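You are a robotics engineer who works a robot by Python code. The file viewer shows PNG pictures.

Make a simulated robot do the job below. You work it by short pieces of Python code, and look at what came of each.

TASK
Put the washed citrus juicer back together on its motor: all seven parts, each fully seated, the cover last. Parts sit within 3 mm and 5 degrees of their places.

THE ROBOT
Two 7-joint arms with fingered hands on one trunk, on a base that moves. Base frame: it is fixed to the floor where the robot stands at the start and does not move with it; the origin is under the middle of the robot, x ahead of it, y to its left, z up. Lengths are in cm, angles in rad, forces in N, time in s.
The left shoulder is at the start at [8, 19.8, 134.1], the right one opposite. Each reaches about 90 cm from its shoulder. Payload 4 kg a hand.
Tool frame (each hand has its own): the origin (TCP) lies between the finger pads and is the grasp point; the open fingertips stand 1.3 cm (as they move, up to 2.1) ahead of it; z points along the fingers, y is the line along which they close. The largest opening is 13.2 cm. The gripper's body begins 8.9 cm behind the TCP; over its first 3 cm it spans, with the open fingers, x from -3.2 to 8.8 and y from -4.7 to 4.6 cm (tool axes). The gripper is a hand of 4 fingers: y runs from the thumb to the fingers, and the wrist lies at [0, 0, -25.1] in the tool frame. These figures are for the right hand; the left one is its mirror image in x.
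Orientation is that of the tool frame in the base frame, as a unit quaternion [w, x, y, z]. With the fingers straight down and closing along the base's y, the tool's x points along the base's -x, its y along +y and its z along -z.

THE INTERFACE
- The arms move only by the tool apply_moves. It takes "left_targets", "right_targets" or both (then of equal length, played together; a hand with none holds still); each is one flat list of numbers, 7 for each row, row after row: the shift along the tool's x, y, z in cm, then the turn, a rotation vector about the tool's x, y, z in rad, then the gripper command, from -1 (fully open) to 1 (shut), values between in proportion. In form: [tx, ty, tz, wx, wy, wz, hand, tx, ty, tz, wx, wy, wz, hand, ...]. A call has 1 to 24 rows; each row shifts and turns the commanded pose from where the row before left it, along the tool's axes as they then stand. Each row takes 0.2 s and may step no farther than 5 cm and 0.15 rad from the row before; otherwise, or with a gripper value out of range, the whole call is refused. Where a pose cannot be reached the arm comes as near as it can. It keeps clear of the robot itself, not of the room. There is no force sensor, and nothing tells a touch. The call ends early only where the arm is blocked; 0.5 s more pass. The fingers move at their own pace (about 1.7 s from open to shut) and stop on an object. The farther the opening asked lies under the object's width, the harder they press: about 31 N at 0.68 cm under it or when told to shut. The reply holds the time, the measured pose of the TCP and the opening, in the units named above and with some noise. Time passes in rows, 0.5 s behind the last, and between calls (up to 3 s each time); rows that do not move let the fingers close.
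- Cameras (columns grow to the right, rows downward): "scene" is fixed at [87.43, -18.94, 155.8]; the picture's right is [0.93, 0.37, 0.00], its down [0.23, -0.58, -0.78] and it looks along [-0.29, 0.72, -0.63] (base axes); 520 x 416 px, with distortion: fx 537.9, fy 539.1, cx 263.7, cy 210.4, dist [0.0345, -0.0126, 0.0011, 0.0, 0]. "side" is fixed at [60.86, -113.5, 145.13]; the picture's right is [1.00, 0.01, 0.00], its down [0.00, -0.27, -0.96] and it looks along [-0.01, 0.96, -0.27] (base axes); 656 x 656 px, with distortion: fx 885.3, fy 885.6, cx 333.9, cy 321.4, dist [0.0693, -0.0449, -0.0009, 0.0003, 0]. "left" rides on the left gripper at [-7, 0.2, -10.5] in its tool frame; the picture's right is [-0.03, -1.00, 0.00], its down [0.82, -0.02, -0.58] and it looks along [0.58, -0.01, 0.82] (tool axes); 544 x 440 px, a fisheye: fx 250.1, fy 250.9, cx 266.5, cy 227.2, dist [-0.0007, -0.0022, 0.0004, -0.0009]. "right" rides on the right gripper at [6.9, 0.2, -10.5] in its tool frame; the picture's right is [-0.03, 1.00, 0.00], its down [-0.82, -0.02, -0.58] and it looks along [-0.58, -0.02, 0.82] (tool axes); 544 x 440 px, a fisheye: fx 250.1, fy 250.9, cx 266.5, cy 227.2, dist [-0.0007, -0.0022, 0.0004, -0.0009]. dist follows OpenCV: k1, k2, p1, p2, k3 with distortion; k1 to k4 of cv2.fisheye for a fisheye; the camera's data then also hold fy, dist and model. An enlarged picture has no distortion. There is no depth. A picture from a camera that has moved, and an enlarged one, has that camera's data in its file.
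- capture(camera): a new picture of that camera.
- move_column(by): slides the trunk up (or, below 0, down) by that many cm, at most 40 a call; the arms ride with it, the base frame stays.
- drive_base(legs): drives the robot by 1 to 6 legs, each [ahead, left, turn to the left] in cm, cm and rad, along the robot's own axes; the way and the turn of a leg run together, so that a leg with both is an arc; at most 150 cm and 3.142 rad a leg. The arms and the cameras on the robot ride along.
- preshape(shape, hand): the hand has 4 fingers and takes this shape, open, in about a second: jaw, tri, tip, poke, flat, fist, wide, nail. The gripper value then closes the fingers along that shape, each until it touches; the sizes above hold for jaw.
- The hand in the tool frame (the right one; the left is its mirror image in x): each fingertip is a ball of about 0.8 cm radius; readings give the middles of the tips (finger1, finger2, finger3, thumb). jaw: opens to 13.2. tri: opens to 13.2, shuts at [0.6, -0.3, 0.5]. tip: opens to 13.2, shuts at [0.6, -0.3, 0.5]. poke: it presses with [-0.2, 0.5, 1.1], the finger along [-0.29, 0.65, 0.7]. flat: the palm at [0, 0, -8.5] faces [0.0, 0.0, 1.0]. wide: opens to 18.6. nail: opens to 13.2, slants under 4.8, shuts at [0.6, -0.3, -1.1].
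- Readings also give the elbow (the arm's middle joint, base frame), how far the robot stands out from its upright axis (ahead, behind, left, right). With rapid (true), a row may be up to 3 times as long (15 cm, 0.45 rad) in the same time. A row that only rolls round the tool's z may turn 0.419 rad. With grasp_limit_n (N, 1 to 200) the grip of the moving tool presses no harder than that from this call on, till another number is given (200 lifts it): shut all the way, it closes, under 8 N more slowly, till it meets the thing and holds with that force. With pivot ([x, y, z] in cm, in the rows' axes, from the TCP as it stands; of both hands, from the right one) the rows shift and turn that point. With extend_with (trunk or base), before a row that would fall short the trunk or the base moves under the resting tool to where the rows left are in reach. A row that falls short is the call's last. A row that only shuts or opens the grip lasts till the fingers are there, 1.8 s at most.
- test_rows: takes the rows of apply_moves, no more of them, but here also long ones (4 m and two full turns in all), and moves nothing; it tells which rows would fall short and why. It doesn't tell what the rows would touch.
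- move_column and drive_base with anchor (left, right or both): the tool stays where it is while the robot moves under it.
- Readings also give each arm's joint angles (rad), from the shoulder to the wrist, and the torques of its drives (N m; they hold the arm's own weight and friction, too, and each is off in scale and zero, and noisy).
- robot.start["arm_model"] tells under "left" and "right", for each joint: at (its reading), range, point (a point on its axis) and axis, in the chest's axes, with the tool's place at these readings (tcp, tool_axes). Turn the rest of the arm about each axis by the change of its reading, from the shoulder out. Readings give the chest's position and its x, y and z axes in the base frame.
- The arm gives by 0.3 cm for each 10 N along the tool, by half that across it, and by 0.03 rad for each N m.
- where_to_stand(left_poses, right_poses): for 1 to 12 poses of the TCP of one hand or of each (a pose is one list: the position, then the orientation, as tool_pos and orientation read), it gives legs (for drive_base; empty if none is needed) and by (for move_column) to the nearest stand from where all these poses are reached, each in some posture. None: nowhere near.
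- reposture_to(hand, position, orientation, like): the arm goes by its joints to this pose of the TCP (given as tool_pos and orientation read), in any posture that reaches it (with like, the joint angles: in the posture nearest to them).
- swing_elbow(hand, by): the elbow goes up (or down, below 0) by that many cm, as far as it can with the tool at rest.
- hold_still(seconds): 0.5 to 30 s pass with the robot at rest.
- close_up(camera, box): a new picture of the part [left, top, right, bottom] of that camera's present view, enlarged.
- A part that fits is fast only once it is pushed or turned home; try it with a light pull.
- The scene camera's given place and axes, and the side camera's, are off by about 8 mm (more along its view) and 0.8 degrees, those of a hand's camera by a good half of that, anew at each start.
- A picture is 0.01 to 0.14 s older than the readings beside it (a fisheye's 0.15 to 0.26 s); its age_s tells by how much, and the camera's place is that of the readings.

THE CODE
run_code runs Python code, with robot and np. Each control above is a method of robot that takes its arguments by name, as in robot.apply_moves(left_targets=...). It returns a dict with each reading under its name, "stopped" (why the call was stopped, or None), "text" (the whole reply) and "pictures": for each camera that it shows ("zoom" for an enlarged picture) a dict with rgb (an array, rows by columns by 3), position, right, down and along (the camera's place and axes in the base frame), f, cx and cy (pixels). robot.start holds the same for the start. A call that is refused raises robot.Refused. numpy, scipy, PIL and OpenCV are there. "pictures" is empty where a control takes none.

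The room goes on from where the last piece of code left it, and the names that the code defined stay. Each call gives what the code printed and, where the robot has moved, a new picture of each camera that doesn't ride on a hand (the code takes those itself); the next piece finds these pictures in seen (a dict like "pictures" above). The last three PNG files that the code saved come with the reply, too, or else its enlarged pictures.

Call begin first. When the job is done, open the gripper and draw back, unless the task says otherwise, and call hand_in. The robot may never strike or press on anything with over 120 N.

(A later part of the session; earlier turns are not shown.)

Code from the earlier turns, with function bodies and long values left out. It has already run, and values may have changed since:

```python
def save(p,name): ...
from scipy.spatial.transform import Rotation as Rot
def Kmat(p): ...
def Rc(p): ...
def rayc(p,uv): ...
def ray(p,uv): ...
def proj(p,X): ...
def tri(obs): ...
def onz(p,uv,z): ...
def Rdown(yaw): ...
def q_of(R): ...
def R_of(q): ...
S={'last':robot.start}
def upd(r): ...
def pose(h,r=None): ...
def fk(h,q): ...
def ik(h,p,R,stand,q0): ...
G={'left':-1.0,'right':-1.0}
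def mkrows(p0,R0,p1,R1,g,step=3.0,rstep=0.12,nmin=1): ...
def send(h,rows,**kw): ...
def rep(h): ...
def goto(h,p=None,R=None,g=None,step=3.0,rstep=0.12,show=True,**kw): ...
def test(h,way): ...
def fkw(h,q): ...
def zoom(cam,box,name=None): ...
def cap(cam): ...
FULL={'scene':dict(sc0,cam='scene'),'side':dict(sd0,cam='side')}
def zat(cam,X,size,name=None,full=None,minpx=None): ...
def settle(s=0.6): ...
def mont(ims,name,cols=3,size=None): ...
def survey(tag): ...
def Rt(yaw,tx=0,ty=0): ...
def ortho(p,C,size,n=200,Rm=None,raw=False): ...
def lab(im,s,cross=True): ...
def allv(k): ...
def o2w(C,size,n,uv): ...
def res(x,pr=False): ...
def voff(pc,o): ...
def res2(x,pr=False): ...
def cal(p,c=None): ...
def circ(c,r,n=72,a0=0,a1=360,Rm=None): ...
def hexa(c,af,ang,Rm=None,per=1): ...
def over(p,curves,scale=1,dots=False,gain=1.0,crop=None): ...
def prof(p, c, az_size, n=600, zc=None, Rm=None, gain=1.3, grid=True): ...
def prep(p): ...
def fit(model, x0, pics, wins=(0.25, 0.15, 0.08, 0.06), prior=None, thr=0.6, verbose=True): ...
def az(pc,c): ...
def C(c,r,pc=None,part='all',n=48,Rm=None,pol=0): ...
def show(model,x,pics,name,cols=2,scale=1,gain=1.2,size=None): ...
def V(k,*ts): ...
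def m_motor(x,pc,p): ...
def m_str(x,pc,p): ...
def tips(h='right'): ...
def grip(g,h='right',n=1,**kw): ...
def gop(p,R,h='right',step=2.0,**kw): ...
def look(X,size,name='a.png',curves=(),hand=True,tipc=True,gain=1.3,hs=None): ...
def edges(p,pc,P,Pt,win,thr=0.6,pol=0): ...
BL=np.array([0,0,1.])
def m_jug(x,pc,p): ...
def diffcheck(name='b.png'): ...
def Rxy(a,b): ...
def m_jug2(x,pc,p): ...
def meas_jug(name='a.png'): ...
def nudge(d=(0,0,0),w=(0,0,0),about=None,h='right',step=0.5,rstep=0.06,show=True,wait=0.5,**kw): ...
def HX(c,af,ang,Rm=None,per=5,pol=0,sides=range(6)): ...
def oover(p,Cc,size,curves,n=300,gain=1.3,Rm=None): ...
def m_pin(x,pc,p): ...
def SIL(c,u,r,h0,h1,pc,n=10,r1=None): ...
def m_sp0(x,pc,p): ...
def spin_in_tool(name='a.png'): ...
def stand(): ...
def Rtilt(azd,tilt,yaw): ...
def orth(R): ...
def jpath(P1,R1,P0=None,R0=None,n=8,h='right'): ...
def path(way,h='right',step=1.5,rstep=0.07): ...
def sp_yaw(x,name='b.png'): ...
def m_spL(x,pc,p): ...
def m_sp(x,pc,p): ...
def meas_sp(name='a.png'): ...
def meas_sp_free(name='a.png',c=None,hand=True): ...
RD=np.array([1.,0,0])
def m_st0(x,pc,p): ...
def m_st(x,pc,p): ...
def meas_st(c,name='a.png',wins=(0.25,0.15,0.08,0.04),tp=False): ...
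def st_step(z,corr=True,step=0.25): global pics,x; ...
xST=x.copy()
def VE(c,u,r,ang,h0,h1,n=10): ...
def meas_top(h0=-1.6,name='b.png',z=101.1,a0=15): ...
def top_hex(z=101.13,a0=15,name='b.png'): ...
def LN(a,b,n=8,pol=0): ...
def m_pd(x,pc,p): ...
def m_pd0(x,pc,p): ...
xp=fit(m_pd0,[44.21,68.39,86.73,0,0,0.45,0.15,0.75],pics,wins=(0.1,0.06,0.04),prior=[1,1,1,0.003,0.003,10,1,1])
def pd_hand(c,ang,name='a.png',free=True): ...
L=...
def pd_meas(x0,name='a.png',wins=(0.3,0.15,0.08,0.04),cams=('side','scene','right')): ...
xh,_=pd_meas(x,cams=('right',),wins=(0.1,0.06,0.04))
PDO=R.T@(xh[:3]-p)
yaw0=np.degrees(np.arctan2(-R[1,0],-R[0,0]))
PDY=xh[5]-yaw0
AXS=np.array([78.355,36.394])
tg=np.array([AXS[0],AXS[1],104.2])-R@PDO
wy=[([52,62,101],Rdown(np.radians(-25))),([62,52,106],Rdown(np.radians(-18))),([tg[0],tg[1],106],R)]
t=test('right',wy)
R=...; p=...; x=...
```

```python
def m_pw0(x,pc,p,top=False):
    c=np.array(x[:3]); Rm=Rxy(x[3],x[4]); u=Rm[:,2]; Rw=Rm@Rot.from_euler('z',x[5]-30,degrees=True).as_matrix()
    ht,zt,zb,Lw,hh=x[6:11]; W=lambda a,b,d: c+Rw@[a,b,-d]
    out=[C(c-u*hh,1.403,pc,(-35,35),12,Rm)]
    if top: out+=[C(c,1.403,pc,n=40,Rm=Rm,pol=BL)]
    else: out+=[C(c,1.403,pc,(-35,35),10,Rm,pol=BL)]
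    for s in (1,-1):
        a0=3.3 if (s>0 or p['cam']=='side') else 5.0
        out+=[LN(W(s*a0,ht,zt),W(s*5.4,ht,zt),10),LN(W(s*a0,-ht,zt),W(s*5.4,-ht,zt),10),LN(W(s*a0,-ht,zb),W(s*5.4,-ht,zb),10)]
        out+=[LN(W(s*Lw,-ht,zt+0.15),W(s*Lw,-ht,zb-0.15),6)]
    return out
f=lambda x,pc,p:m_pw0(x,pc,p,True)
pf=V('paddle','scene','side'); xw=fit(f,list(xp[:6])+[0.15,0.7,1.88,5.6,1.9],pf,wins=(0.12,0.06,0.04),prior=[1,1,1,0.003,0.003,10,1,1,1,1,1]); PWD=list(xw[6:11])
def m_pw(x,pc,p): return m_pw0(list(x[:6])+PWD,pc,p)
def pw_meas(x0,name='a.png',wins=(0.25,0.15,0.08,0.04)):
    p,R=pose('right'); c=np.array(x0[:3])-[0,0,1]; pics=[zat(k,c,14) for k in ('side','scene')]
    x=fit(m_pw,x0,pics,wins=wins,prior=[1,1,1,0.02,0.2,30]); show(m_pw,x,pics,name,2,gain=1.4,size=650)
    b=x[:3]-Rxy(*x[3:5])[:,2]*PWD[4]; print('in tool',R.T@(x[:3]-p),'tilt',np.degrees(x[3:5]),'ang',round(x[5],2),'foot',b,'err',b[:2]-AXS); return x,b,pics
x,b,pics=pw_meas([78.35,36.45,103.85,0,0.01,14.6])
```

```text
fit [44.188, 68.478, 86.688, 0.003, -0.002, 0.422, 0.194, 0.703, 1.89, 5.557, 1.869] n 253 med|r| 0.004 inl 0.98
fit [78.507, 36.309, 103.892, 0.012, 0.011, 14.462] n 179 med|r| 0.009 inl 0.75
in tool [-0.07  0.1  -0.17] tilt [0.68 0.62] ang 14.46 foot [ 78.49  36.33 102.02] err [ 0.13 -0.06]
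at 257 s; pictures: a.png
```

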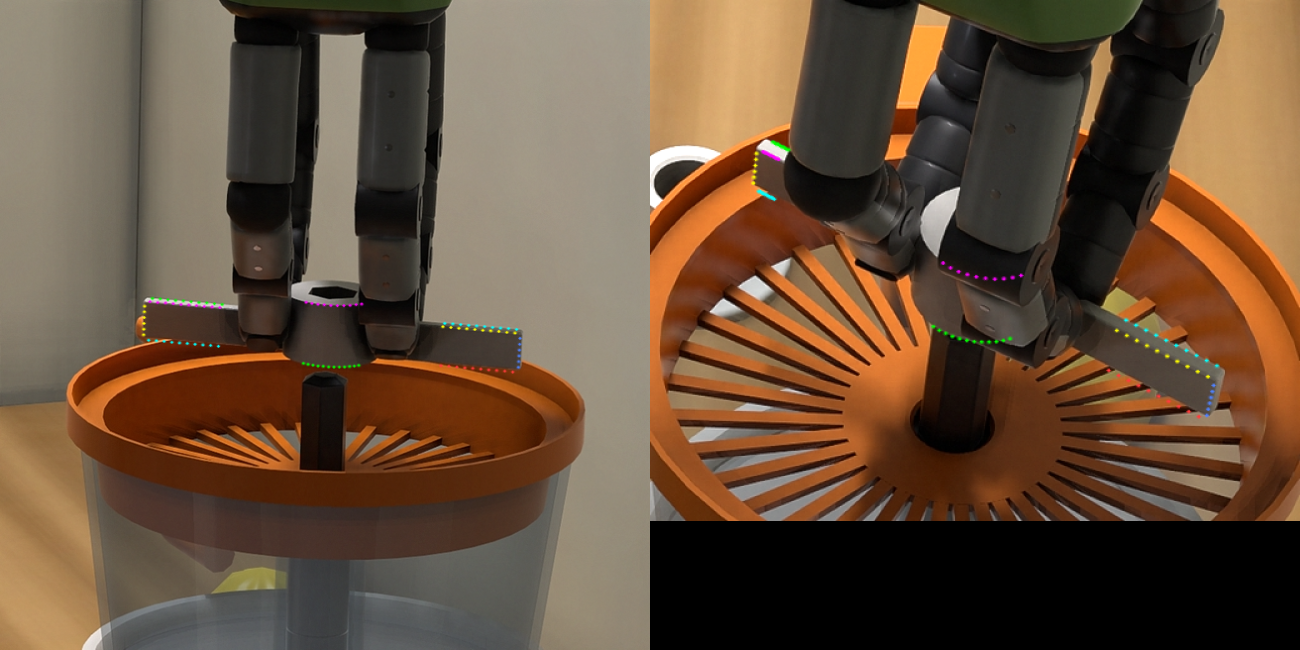

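```python
def m_sth(x,pc,p):
    c=np.array(x[:3]); u=np.array([0,0,1.])
    return [C(c,7.6,pc,n=90,pol=0),C(c-u*0.699,6.523,pc,n=90,pol=-RD)]
def handoff(name=None):
    q=zat('right',[78.37,36.38,100.0],24)
    y=fit(m_sth,xST[:3],[q],wins=(0.2,0.1,0.06,0.04))
    if name: show(m_sth,y,[q],name,1)
    return np.r_[xST[:3]-y,0,0,0]
o=handoff('b.png'); print('hand offset',o)
q=zat('right',x[:3],9); q['off']=o
def m_all(x,pc,p): return m_pd(x,pc,p) if p['cam']=='right' else m_pw(x,pc,p)
x2=fit(m_all,x,pics+[q],wins=(0.15,0.08,0.04),prior=[1,1,1,0.02,0.2,30]); show(m_all,x2,pics+[q],'a.png',3,gain=1.6,size=560)
x3=fit(lambda y,pc,p:m_pd([y[0],y[1],x[2],y[2],x[4],y[3]],pc,p),[x[0],x[1],0,x[5]],[q],wins=(0.2,0.15,0.08,0.04))
```

```text
fit [78.496, 36.455, 100.283] n 155 med|r| 0.068 inl 0.32
hand offset [-0.13 -0.08  0.36  0.    0.    0.  ]
fit [78.562, 36.317, 103.884, 0.007, 0.013, 14.621] n 243 med|r| 0.014 inl 0.71
fit [78.626, 36.329, -0.083, 14.039] n 71 med|r| 0.010 inl 0.83
at 257 s; pictures: b.png, a.png
```

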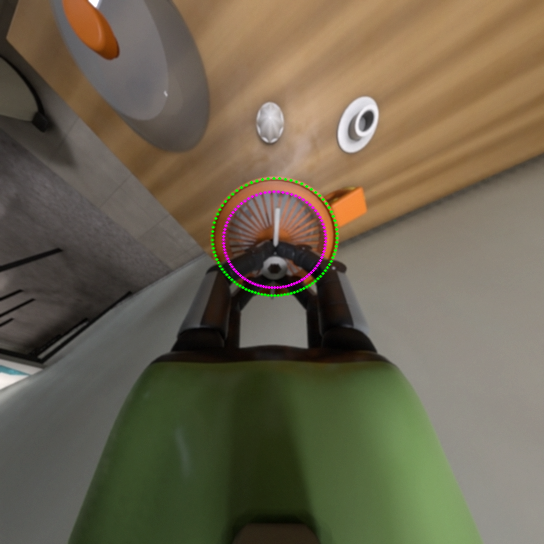

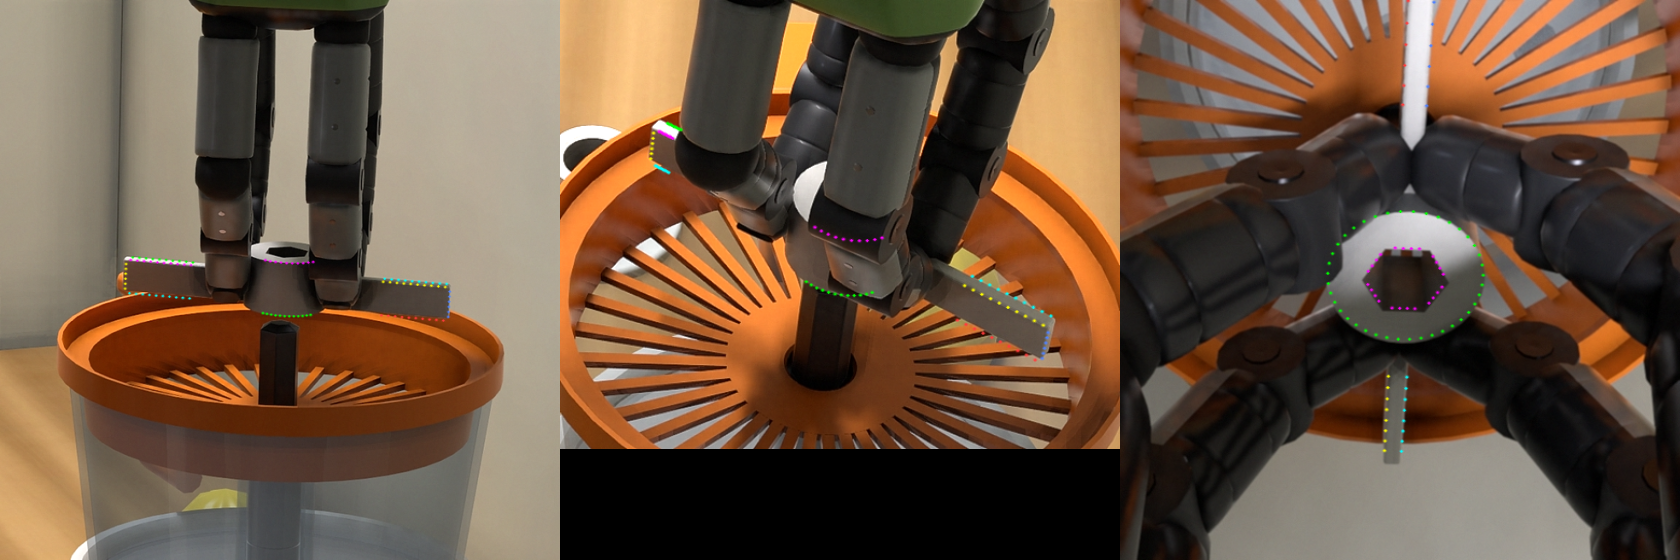

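```python
nudge([-0.14,0.03,-0.45],[0,-0.008,np.radians(0.5)],about=b)
x,b,pics=pw_meas([x[0]-0.14,x[1]+0.03,x[2]-0.45,0,0,15])
def handoff(name=None):
    f=cap('right'); uv=proj(cal(f),[78.37,36.38,100.3]); 
    q=dict(robot.close_up(camera='right',box=[float(uv[0]-135),float(uv[1]-150),float(uv[0]+135),float(uv[1]+120)])['pictures']['zoom']); q['cam']='right'
    m=lambda y,pc,p:[C(y,7.6,pc,(-75,75),60),C(y-[0,0,0.699],6.523,pc,(-75,75),60,pol=-RD),C(y,7.6,pc,(155,205),20),C(y-[0,0,0.699],6.523,pc,(155,205),20,pol=-RD)]
    y=fit(m,xST[:3],[q],wins=(0.2,0.1,0.06,0.04))
    if name: show(m,y,[q],name,1)
    return np.r_[xST[:3]-y,0,0,0]
o=handoff('b.png'); print('hand offset',o)
q=zat('right',x[:3],9); q['off']=o
x3=fit(lambda y,pc,p:m_pd([y[0],y[1],y[2],0,0,y[3]],pc,p)[:2],[x[0],x[1],x[2],x[5]],[q],wins=(0.2,0.15,0.08,0.04))
```

```text
right pos [ 78.26  36.12 103.19] yaw/tilts deg [-11.93  -0.01   0.11] w 0.0 q [0.241, -0.202, 1.349, 0.721, 2.251, 2.377, 1.157] tau [-1.15, 7.56, 13.06, 7.38, 0.41, -0.19, 0.38]
fit [78.357, 36.34, 103.403, 0.013, 0.011, 14.457] n 184 med|r| 0.011 inl 0.72
in tool [-0.05  0.24 -0.21] tilt [0.73 0.62] ang 14.46 foot [ 78.34  36.36 101.53] err [-0.02 -0.03]
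fit [78.387, 36.407, 100.596] n 151 med|r| 0.021 inl 0.66
hand offset [-0.02 -0.03  0.05  0.    0.    0.  ]
fit [78.336, 36.403, 103.479, 14.397] n 55 med|r| 0.003 inl 0.96
at 258 s; pictures: scene, side, a.png, b.png
```

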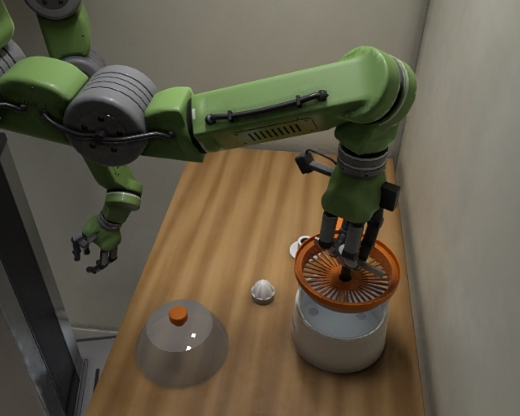

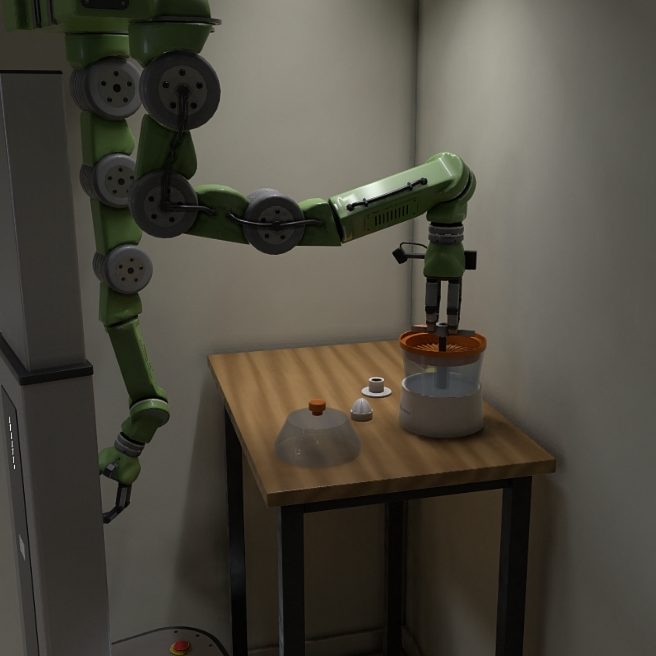

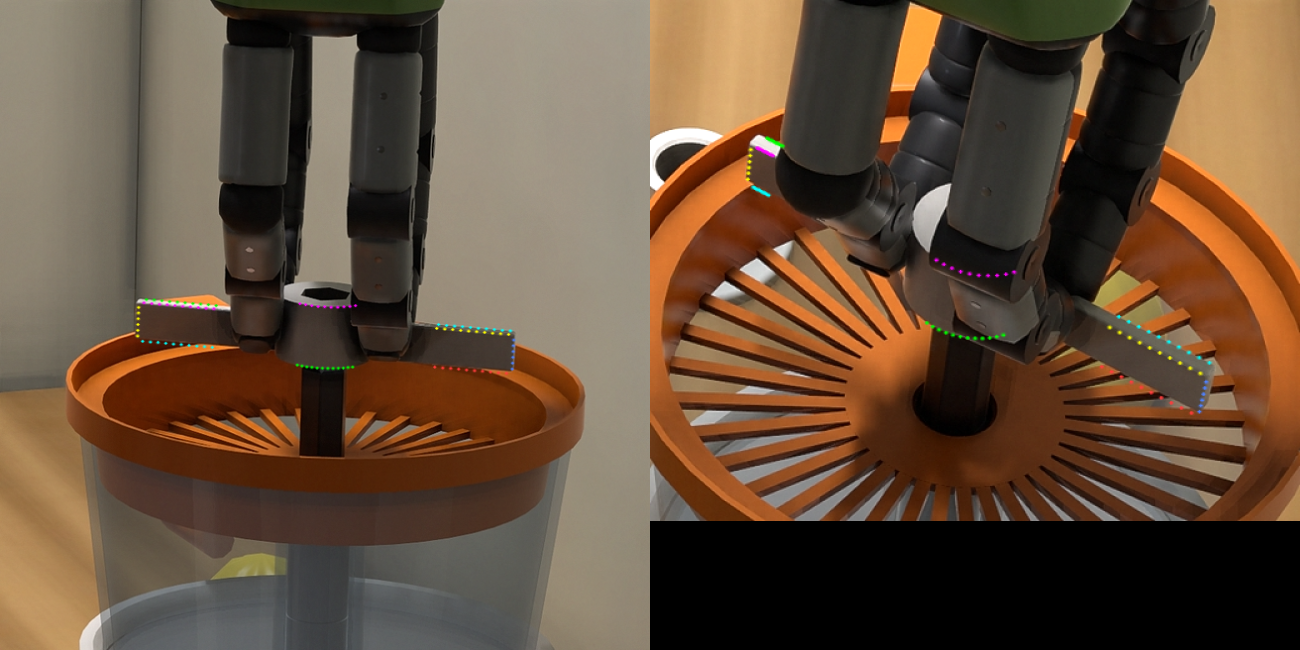

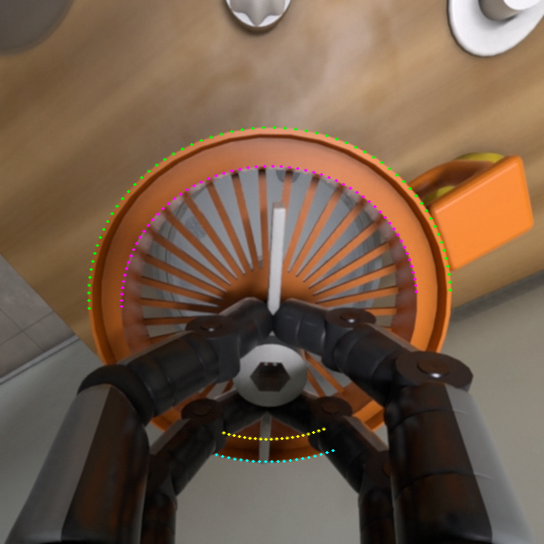

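```python
def pd_h(x,name='b.png'):
    o=handoff(); q=zat('right',x[:3],7); q['off']=o
    f=lambda y,pc,p:m_pd([y[0],y[1],y[2],0,0,y[3]],pc,p)[:2]
    y=fit(f,[x[0],x[1],x[2],x[5]],[q],wins=(0.2,0.15,0.08,0.04)); show(f,y,[q],name,1,gain=1.5,size=450); return y
nudge([0.01,0.03,-0.7],step=0.15)
x,b,pics=pw_meas(list(x[:3]-[0,0,0.7])+list(x[3:]))
if b[2]<100.95:
    nudge([0,0,-1.3],step=0.2)
    x,b,pics=pw_meas(list(x[:3]-[0,0,1.3])+list(x[3:]))
y=pd_h(x)
```

```text
right pos [ 78.26  36.19 102.56] yaw/tilts deg [-11.93  -0.01   0.11] w 0.0 q [0.239, -0.197, 1.323, 0.73, 2.265, 2.356, 1.173] tau [-1.02, 8.25, 12.75, 6.99, 0.39, -0.2, 0.32]
fit [78.378, 36.411, 102.757, 0.017, 0.008, 14.562] n 184 med|r| 0.011 inl 0.73
in tool [-0.07  0.24 -0.2 ] tilt [0.97 0.43] ang 14.56 foot [ 78.36  36.44 100.89] err [0.01 0.05]
right pos [ 78.34  36.23 101.14] yaw/tilts deg [-11.93  -0.01   0.11] w 0.0 q [0.241, -0.192, 1.278, 0.745, 2.293, 2.316, 1.199] tau [-0.91, 7.62, 12.49, 7.35, 0.4, -0.3, 0.38]
fit [78.409, 36.387, 101.375, 0.015, 0.009, 14.636] n 184 med|r| 0.008 inl 0.80
in tool [-0.03  0.17 -0.23] tilt [0.88 0.52] ang 14.64 foot [78.39 36.42 99.51] err [0.04 0.02]
fit [78.35, 36.443, 100.681] n 156 med|r| 0.014 inl 0.74
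fit [78.456, 36.446, 101.345, 14.677] n 55 med|r| 0.003 inl 0.96
at 262 s; pictures: scene, side, a.png, b.png
```

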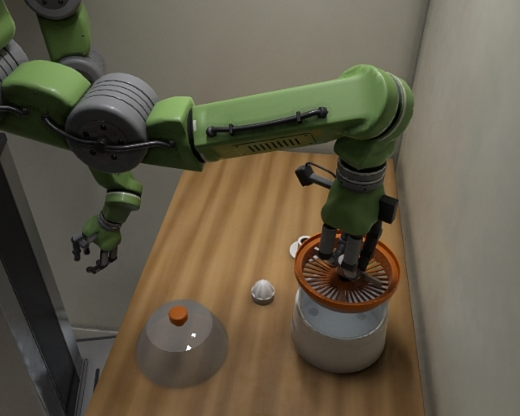

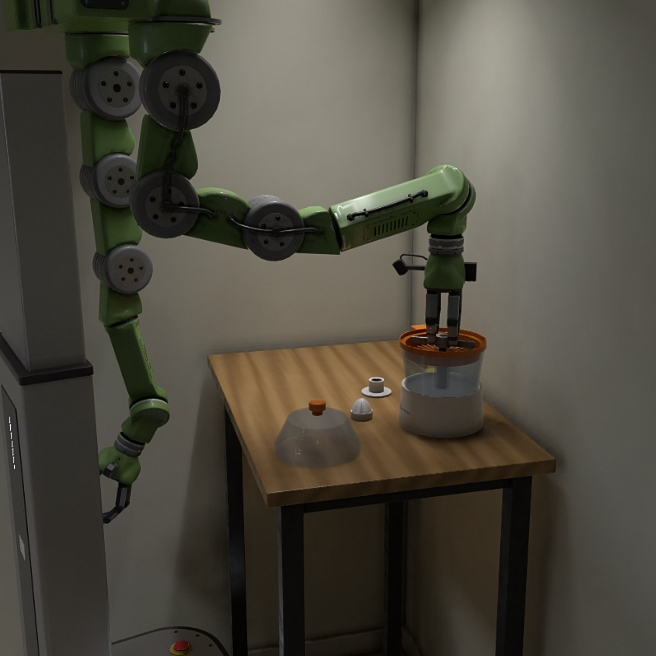

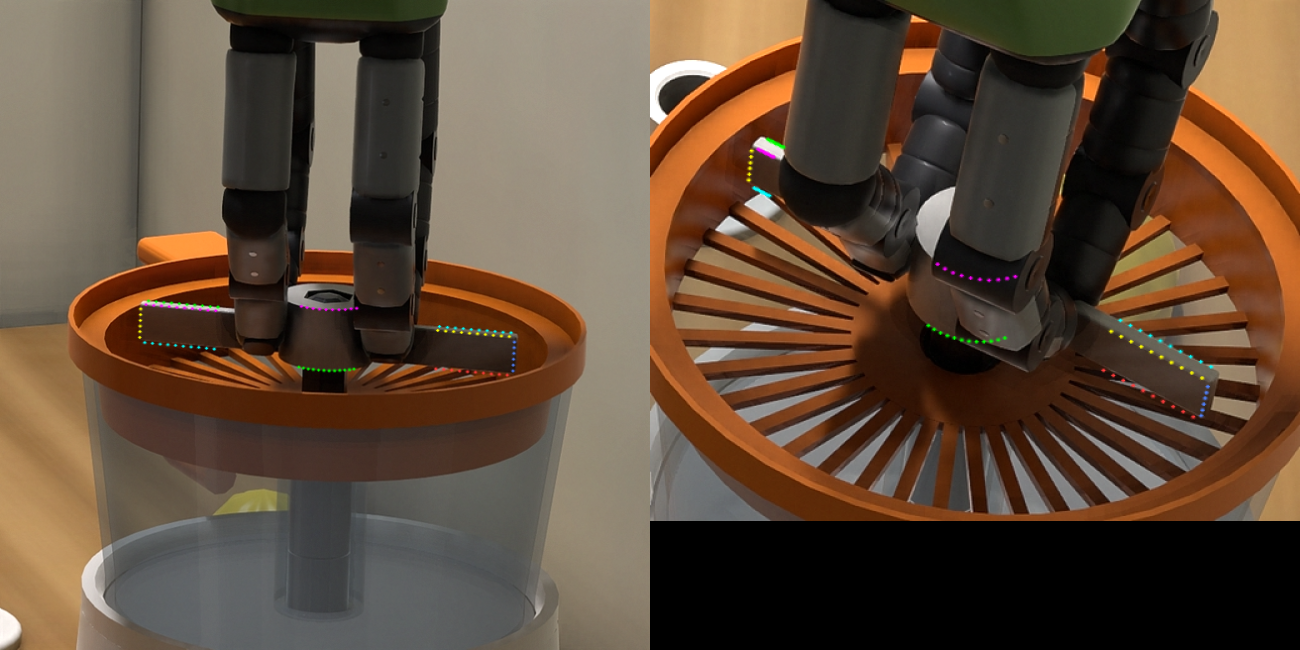

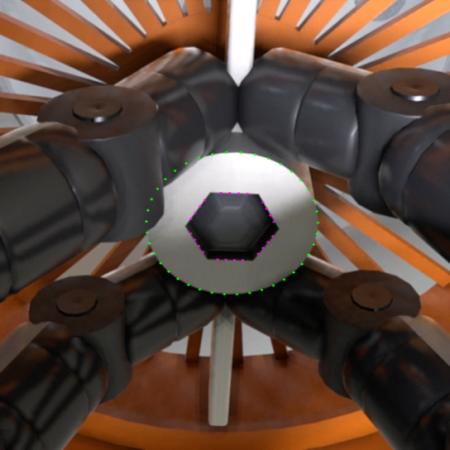

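```python
def m_pw2(x,pc,p):
    o=m_pw(x,pc,p)
    return o if p['cam']=='scene' else [o[1],o[2],o[3]]
def pz(x,dz):
    c=np.array(x[:3])-[0,0,dz]; pics=[zat(k,c-[0,0,1],14) for k in ('side','scene')]
    y=fit(m_pw2,list(c)+list(x[3:]),pics,wins=(0.15,0.08,0.04),prior=[0.1,0.1,1,0.005,0.05,30]); show(m_pw2,y,pics,'a.png',2,gain=1.4,size=560); return y
nudge([-0.03,0,-1.1],step=0.2); x=pz(x,1.1)
for i in range(3):
    z0=x[2]; nudge([0,0,-0.15],step=0.08); x=pz(x,0.08)
    if z0-x[2]<0.06: break
y=pd_h(x)
```

```text
right pos [ 78.22  36.2  100.28] yaw/tilts deg [-11.93  -0.01   0.11] w 0.0 q [0.241, -0.192, 1.25, 0.759, 2.311, 2.288, 1.216] tau [-1.16, 7.72, 12.44, 7.53, 0.39, -0.21, 0.4]
fit [78.484, 36.39, 100.338, 0.015, 0.041, 16.451] n 122 med|r| 0.009 inl 0.79
right pos [ 78.19  36.17 100.  ] yaw/tilts deg [-11.93  -0.01   0.11] w 0.0 q [0.241, -0.188, 1.243, 0.759, 2.316, 2.283, 1.22] tau [-0.78, 8.7, 12.22, 6.89, 0.32, -0.21, 0.22]
fit [78.441, 36.348, 100.219, 0.012, 0.014, 15.072] n 123 med|r| 0.011 inl 0.83
right pos [78.35 36.22 99.76] yaw/tilts deg [-11.93  -0.01   0.11] w 0.0 q [0.241, -0.187, 1.236, 0.761, 2.32, 2.276, 1.225] tau [-1.54, 7.41, 12.49, 7.49, 0.47, -0.22, 0.42]
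fit [78.405, 36.201, 100.17, 0.079, -0.019, 14.283] n 119 med|r| 0.008 inl 0.79
fit [78.324, 36.387, 100.607] n 159 med|r| 0.011 inl 0.77
fit [78.442, 36.39, 100.031, 15.599] n 45 med|r| 0.004 inl 0.96
at 266 s; pictures: scene, side, a.png, b.png
```

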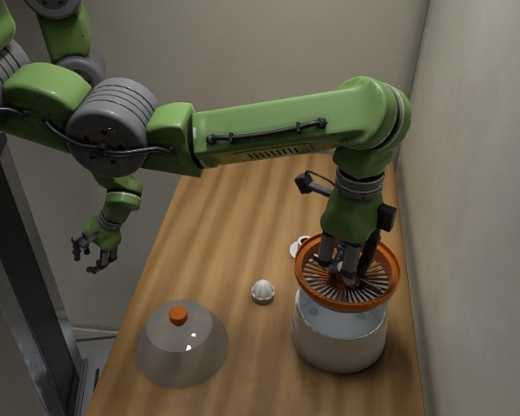

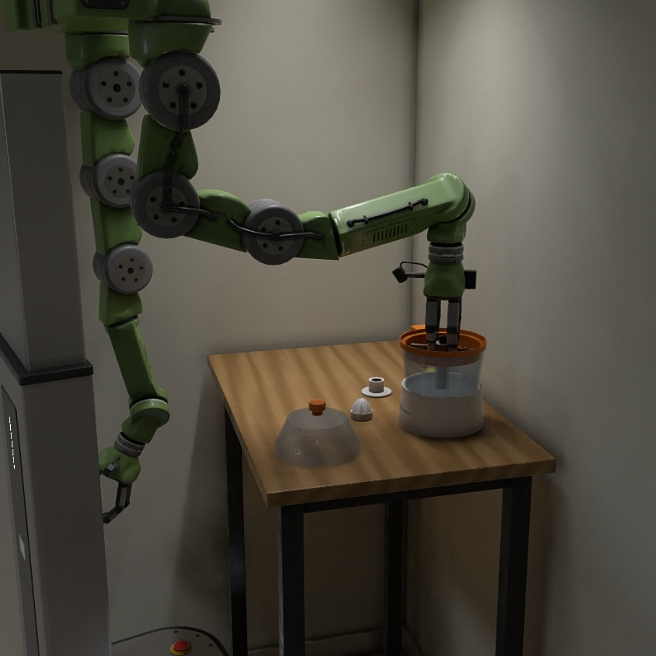

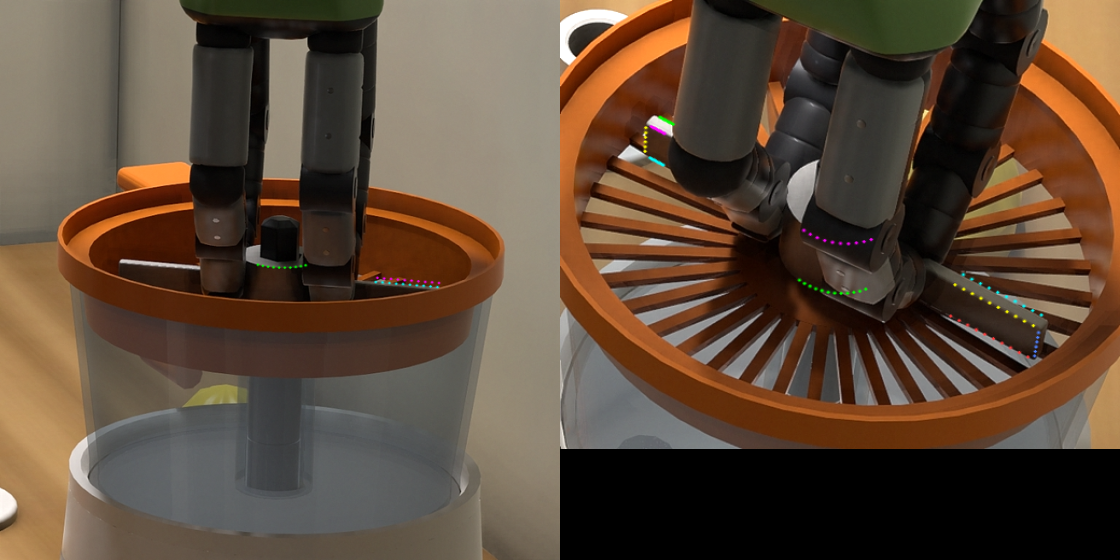

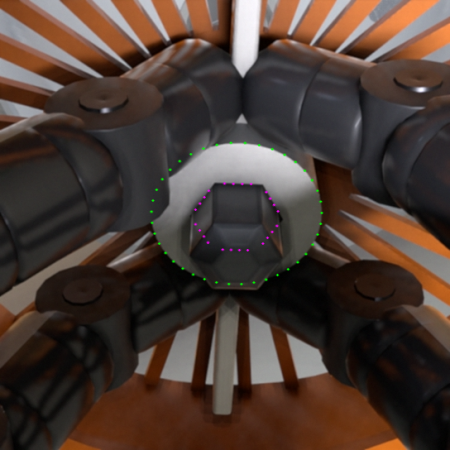

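```python
nudge([0,0,-0.12],step=0.06)
grip(0.5); settle(0.5)
nudge([0,0,5],step=0.8,show=False)
goto('right',[68,44,106],Rdown(np.radians(15)),step=2); settle()
def m_pd3(x,pc,p): 
    o=m_pd(x,pc,p); return [o[0]]+o[2:]
def pd_final(name='a.png'):
    pics=[zat(k,[78.37,36.39,99.5],14) for k in ('side','scene')]
    x=fit(m_pd3,[78.38,36.39,100.0,0,0,15],pics,wins=(0.25,0.15,0.08,0.04),prior=[1,1,1,0.02,0.02,30]); show(m_pd3,x,pics,name,2,gain=1.3,size=600); return x
xPD=pd_final(); yt=top_hex()
```

```text
right pos [78.28 36.18 99.64] yaw/tilts deg [-11.93  -0.01   0.11] w 0.0 q [0.243, -0.19, 1.236, 0.764, 2.32, 2.274, 1.225] tau [-1.07, 8.14, 13.48, 7.84, 0.45, -0.15, 0.37]
w 3.41 tips [[1.84, 2.52, 0.46], [-1.76, 2.46, 0.47], [-1.82, -2.46, 0.54], [1.82, -2.34, 0.49]]
right pos [ 67.91  43.92 106.12] yaw/tilts deg [15.51 -0.34  0.05] w 3.42 q [-0.038, -0.527, 1.536, 0.965, 2.091, 2.581, 0.803] tau [-0.76, 5.69, 12.05, 7.01, 0.37, -0.12, 0.47]
fit [78.329, 36.338, 99.874, 0.006, -0.004, 15.7] n 142 med|r| 0.004 inl 0.97
fit [78.354, 36.399, 15.469, 1.193] n 36 med|r| 0.008 inl 1.00
at 274 s; pictures: scene, side, a.png
```

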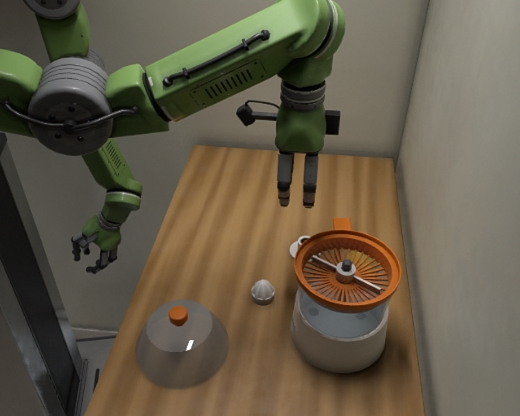

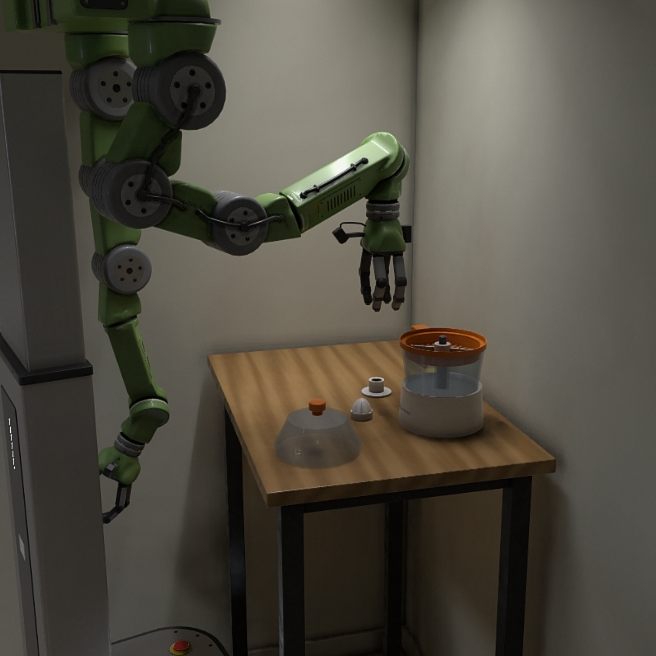

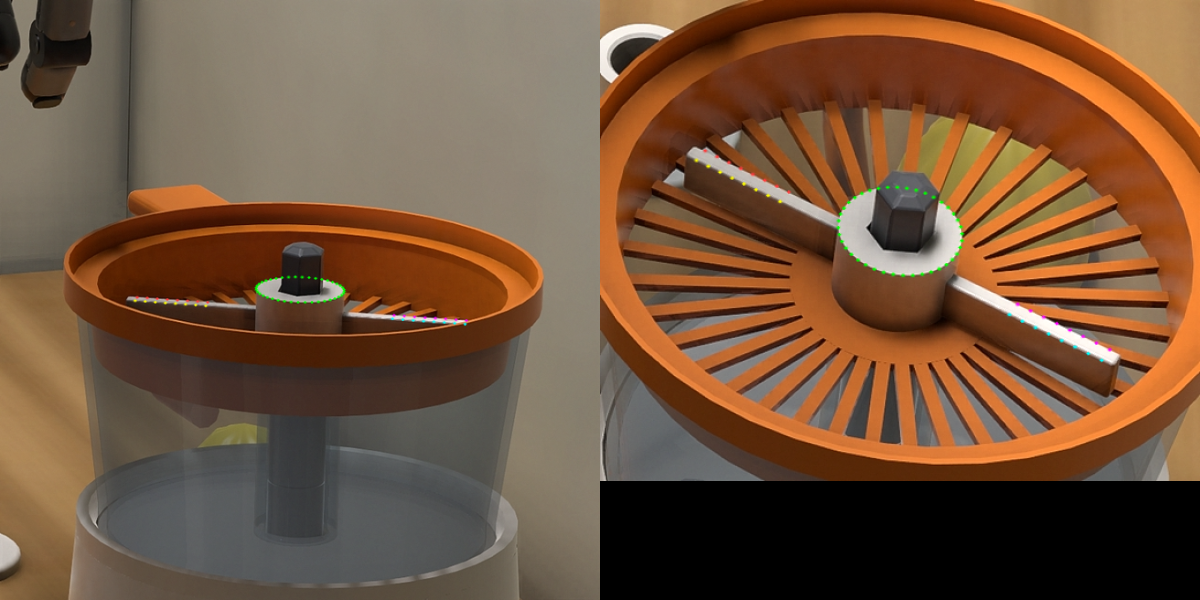

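```python
ps=[zat('side',[64.3,39.9,86.5],8),zat('scene',[64.3,39.9,86.5],8)]
def m_cy(x,pc,p):
    u=np.array([0,0,1.]); c=np.array(x[:3])
    return [C(c,x[3],pc,(-80,80),24),C(c+u*x[4],x[3],pc,(-100,100),30)]+SIL(c,u,x[3],0.2,x[4]-0.2,pc,8)
print(tri([(cal(FULL['scene']),(263,280)),(cal(FULL['side']),(362,398))]), tri([(cal(FULL['scene']),(361,248)),(cal(FULL['side']),(431,368))]))
xc=fit(m_cy,[64.5,39.7,84.78,2.0,1.3],ps,wins=(0.4,0.25,0.12,0.06,0.04)); show(m_cy,xc,ps,'a.png',2,size=450)
mont([prof(ps[0],xc[:3]+[0,0,2],7,560),prof(V('big','v9')[0],[78.3,52,87.5],9,560),prof(V('big','scene')[0],[78.3,52,87.5],9,560)],'b.png',3)
mont([lab(ortho(p,[xc[0],xc[1],86.1],6,300),t) for t,p in allv('small') if t in ('v1','v2','v8','v10')]+[lab(ortho(p,[78.3,52,86],9,300),t) for t,p in allv('big') if t in ('v0','v3','v6','v8')],'c.png',4)
```

```text
(array([64.28, 39.4 , 88.61]), [0.09, 0.09]) (array([78.01, 51.61, 90.38]), [0.11, 0.11])
fit [64.285, 39.153, 84.803, 1.999, 1.445] n 137 med|r| 0.005 inl 0.90
at 274 s; pictures: a.png, b.png, c.png
```

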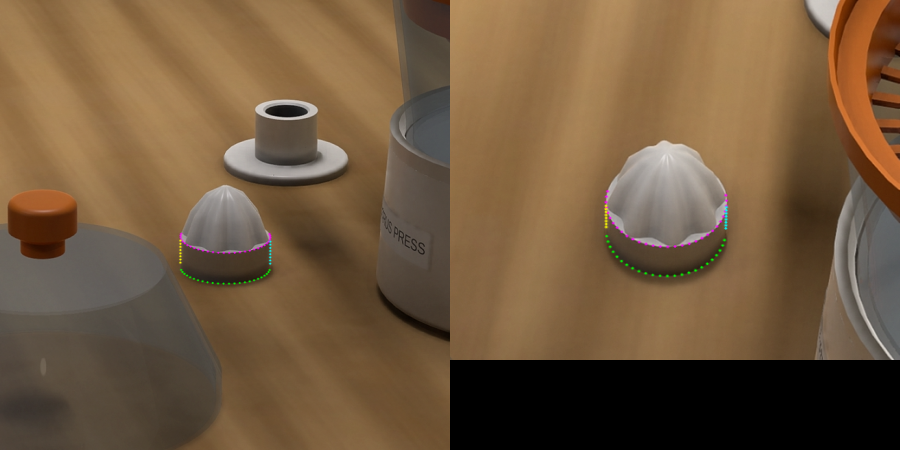

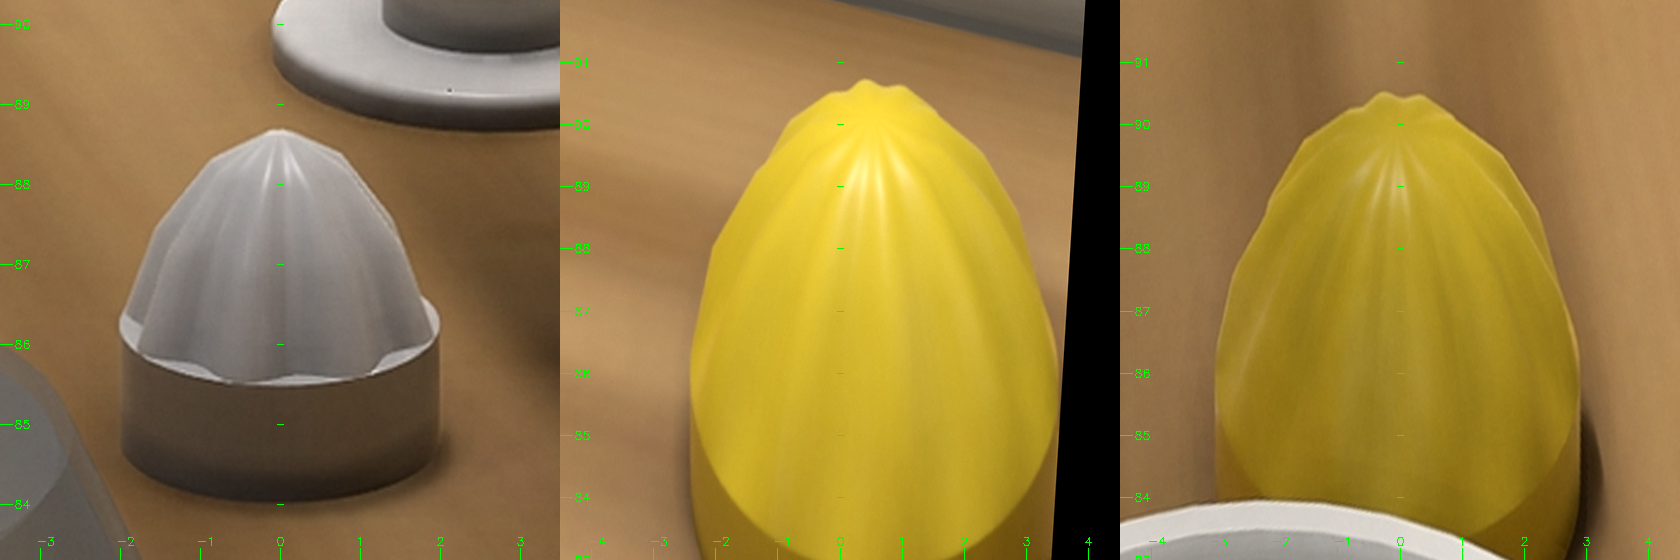

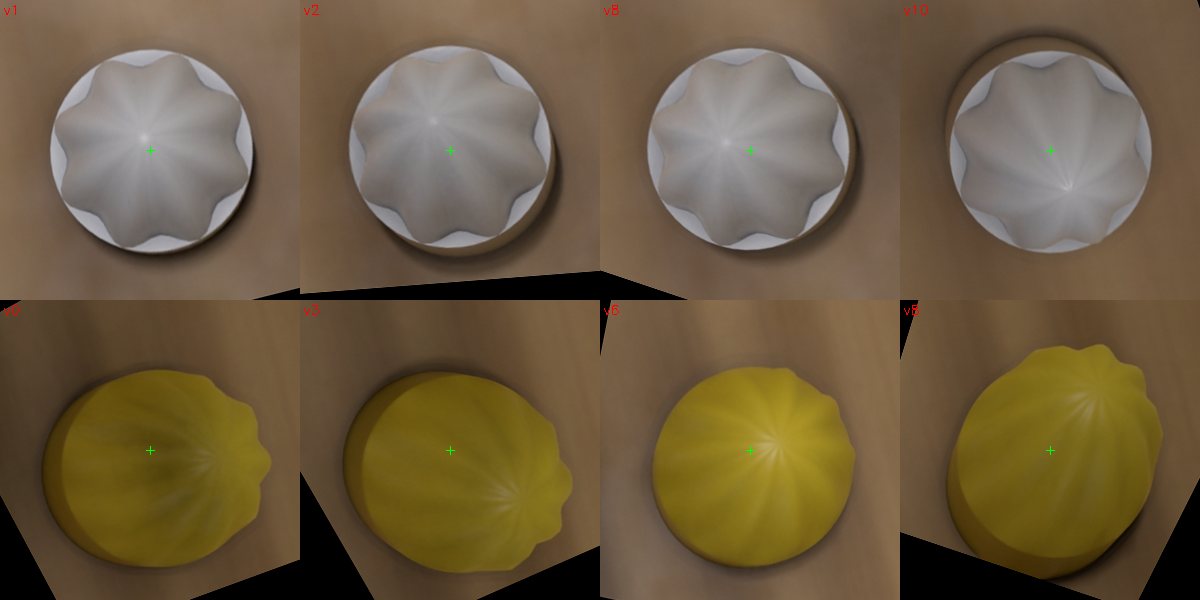

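```python
G['right']=0.1
R=Rdown(np.radians(12))
gop(np.array([xc[0],xc[1],103]),R)
gop(np.array([xc[0],xc[1],91]),R,step=1.2)
def sc_hand(c,name='a.png',part=(-100,100)):
    p,R=pose('right'); q=zat('right',c,9)
    f=lambda y,pc,p:[C([y[0],y[1],c[2]],2.0,pc,part,40)]
    y=fit(f,c[:2],[q],wins=(0.25,0.12,0.06,0.04)); L=R.T@(np.r_[y,c[2]]-p); print('in tool',L)
    a=zat('side',np.array(c)+[0,0,6],26); s_=zat('scene',np.array(c)+[0,0,6],30); mont([over(q,[k[0] for k in f(y,cal(q),q)],dots=True,gain=1.3),over(a,[circ(t,0.8,Rm=Rc(a)) for t in tips()],gain=1.5),s_],name,3,500); return y,L
cs=np.array([xc[0],xc[1],86.27]); y,L=sc_hand(cs)
```

```text
right pos [ 64.33  39.04 103.11] yaw/tilts deg [12.17  0.13  0.1 ] w 5.88 q [0.035, -0.766, 1.482, 1.223, 2.143, 2.522, 0.838] tau [-1.36, 3.31, 11.39, 6.84, 0.42, -0.27, 0.41]
right pos [64.28 39.11 90.95] yaw/tilts deg [12.06 -0.23  0.02] w 5.88 q [0.031, -0.59, 1.026, 1.276, 2.419, 2.112, 1.117] tau [-1.53, 3.27, 10.12, 7.24, 0.45, -0.28, 0.38]
fit [64.35, 39.107] n 40 med|r| 0.010 inl 0.97
in tool [-0.05 -0.02  4.68]
at 281 s; pictures: scene, side, a.png
```

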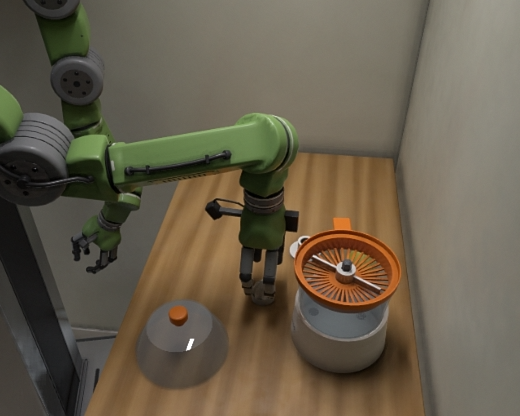

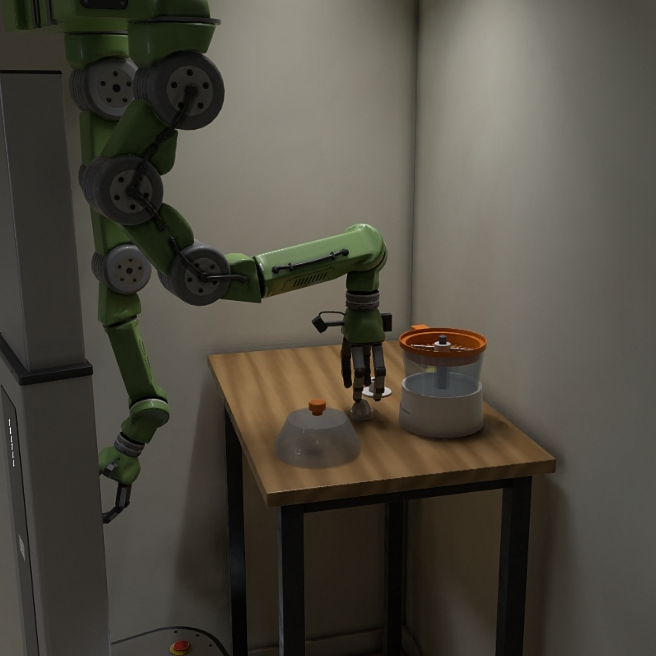

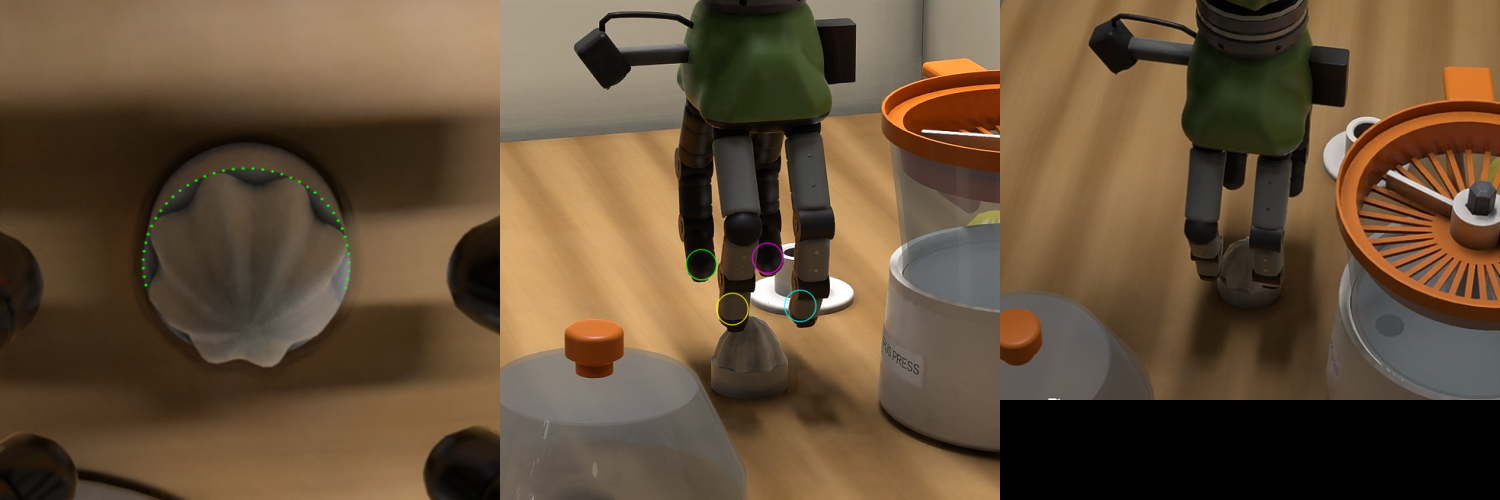

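```python
p,R=pose('right'); nudge(R@[L[0],L[1],0]+[0,0,86.42-p[2]],step=0.7)
y,L=sc_hand(cs)
if np.linalg.norm(L[:2])>0.1: nudge(pose('right')[1]@[L[0],L[1],0])
if np.linalg.norm(L[:2])<0.3:
    grip(1.0,grasp_limit_n=10); settle(1.0); print(S['last']['right_gripper_width'],S['last']['right_fingertips'])
    nudge([0,0,2],step=0.5)
    y,L=sc_hand(cs+[0,0,2],'b.png',(-40,40))
```

```text
right pos [64.17 39.05 86.39] yaw/tilts deg [12.06  0.   -0.  ] w 5.92 q [0.031, -0.522, 0.895, 1.23, 2.503, 1.958, 1.203] tau [-1.18, 3.41, 9.47, 6.74, 0.36, -0.3, 0.36]
fit [64.289, 39.117] n 40 med|r| 0.007 inl 0.97
in tool [-0.13  0.04  0.12]
right pos [64.4  39.17 86.4 ] yaw/tilts deg [12.06 -0.1   0.13] w 5.9 q [0.031, -0.515, 0.894, 1.227, 2.503, 1.957, 1.204] tau [-1.44, 3.18, 9.45, 6.92, 0.32, -0.4, 0.33]
w 2.37 tips [[1.78, 1.95, 0.6], [-1.9, 2.23, 0.54], [-1.75, -1.9, 0.65], [1.75, -2.03, 0.48]]
2.28 [[1.85, 1.9, 0.45], [-1.81, 2.02, 0.48], [-1.82, -1.68, 0.46], [1.93, -1.8, 0.5]]
right pos [64.51 39.16 88.49] yaw/tilts deg [12.06  0.02  0.23] w 2.28 q [0.033, -0.543, 0.946, 1.253, 2.464, 2.032, 1.162] tau [-0.53, 4.15, 9.57, 7.62, 0.33, -0.29, 0.3]
fit [64.227, 38.862] n 22 med|r| 0.011 inl 0.77
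in tool [ 0.34 -0.23  0.22]
at 289 s; pictures: scene, side, a.png, b.png
```

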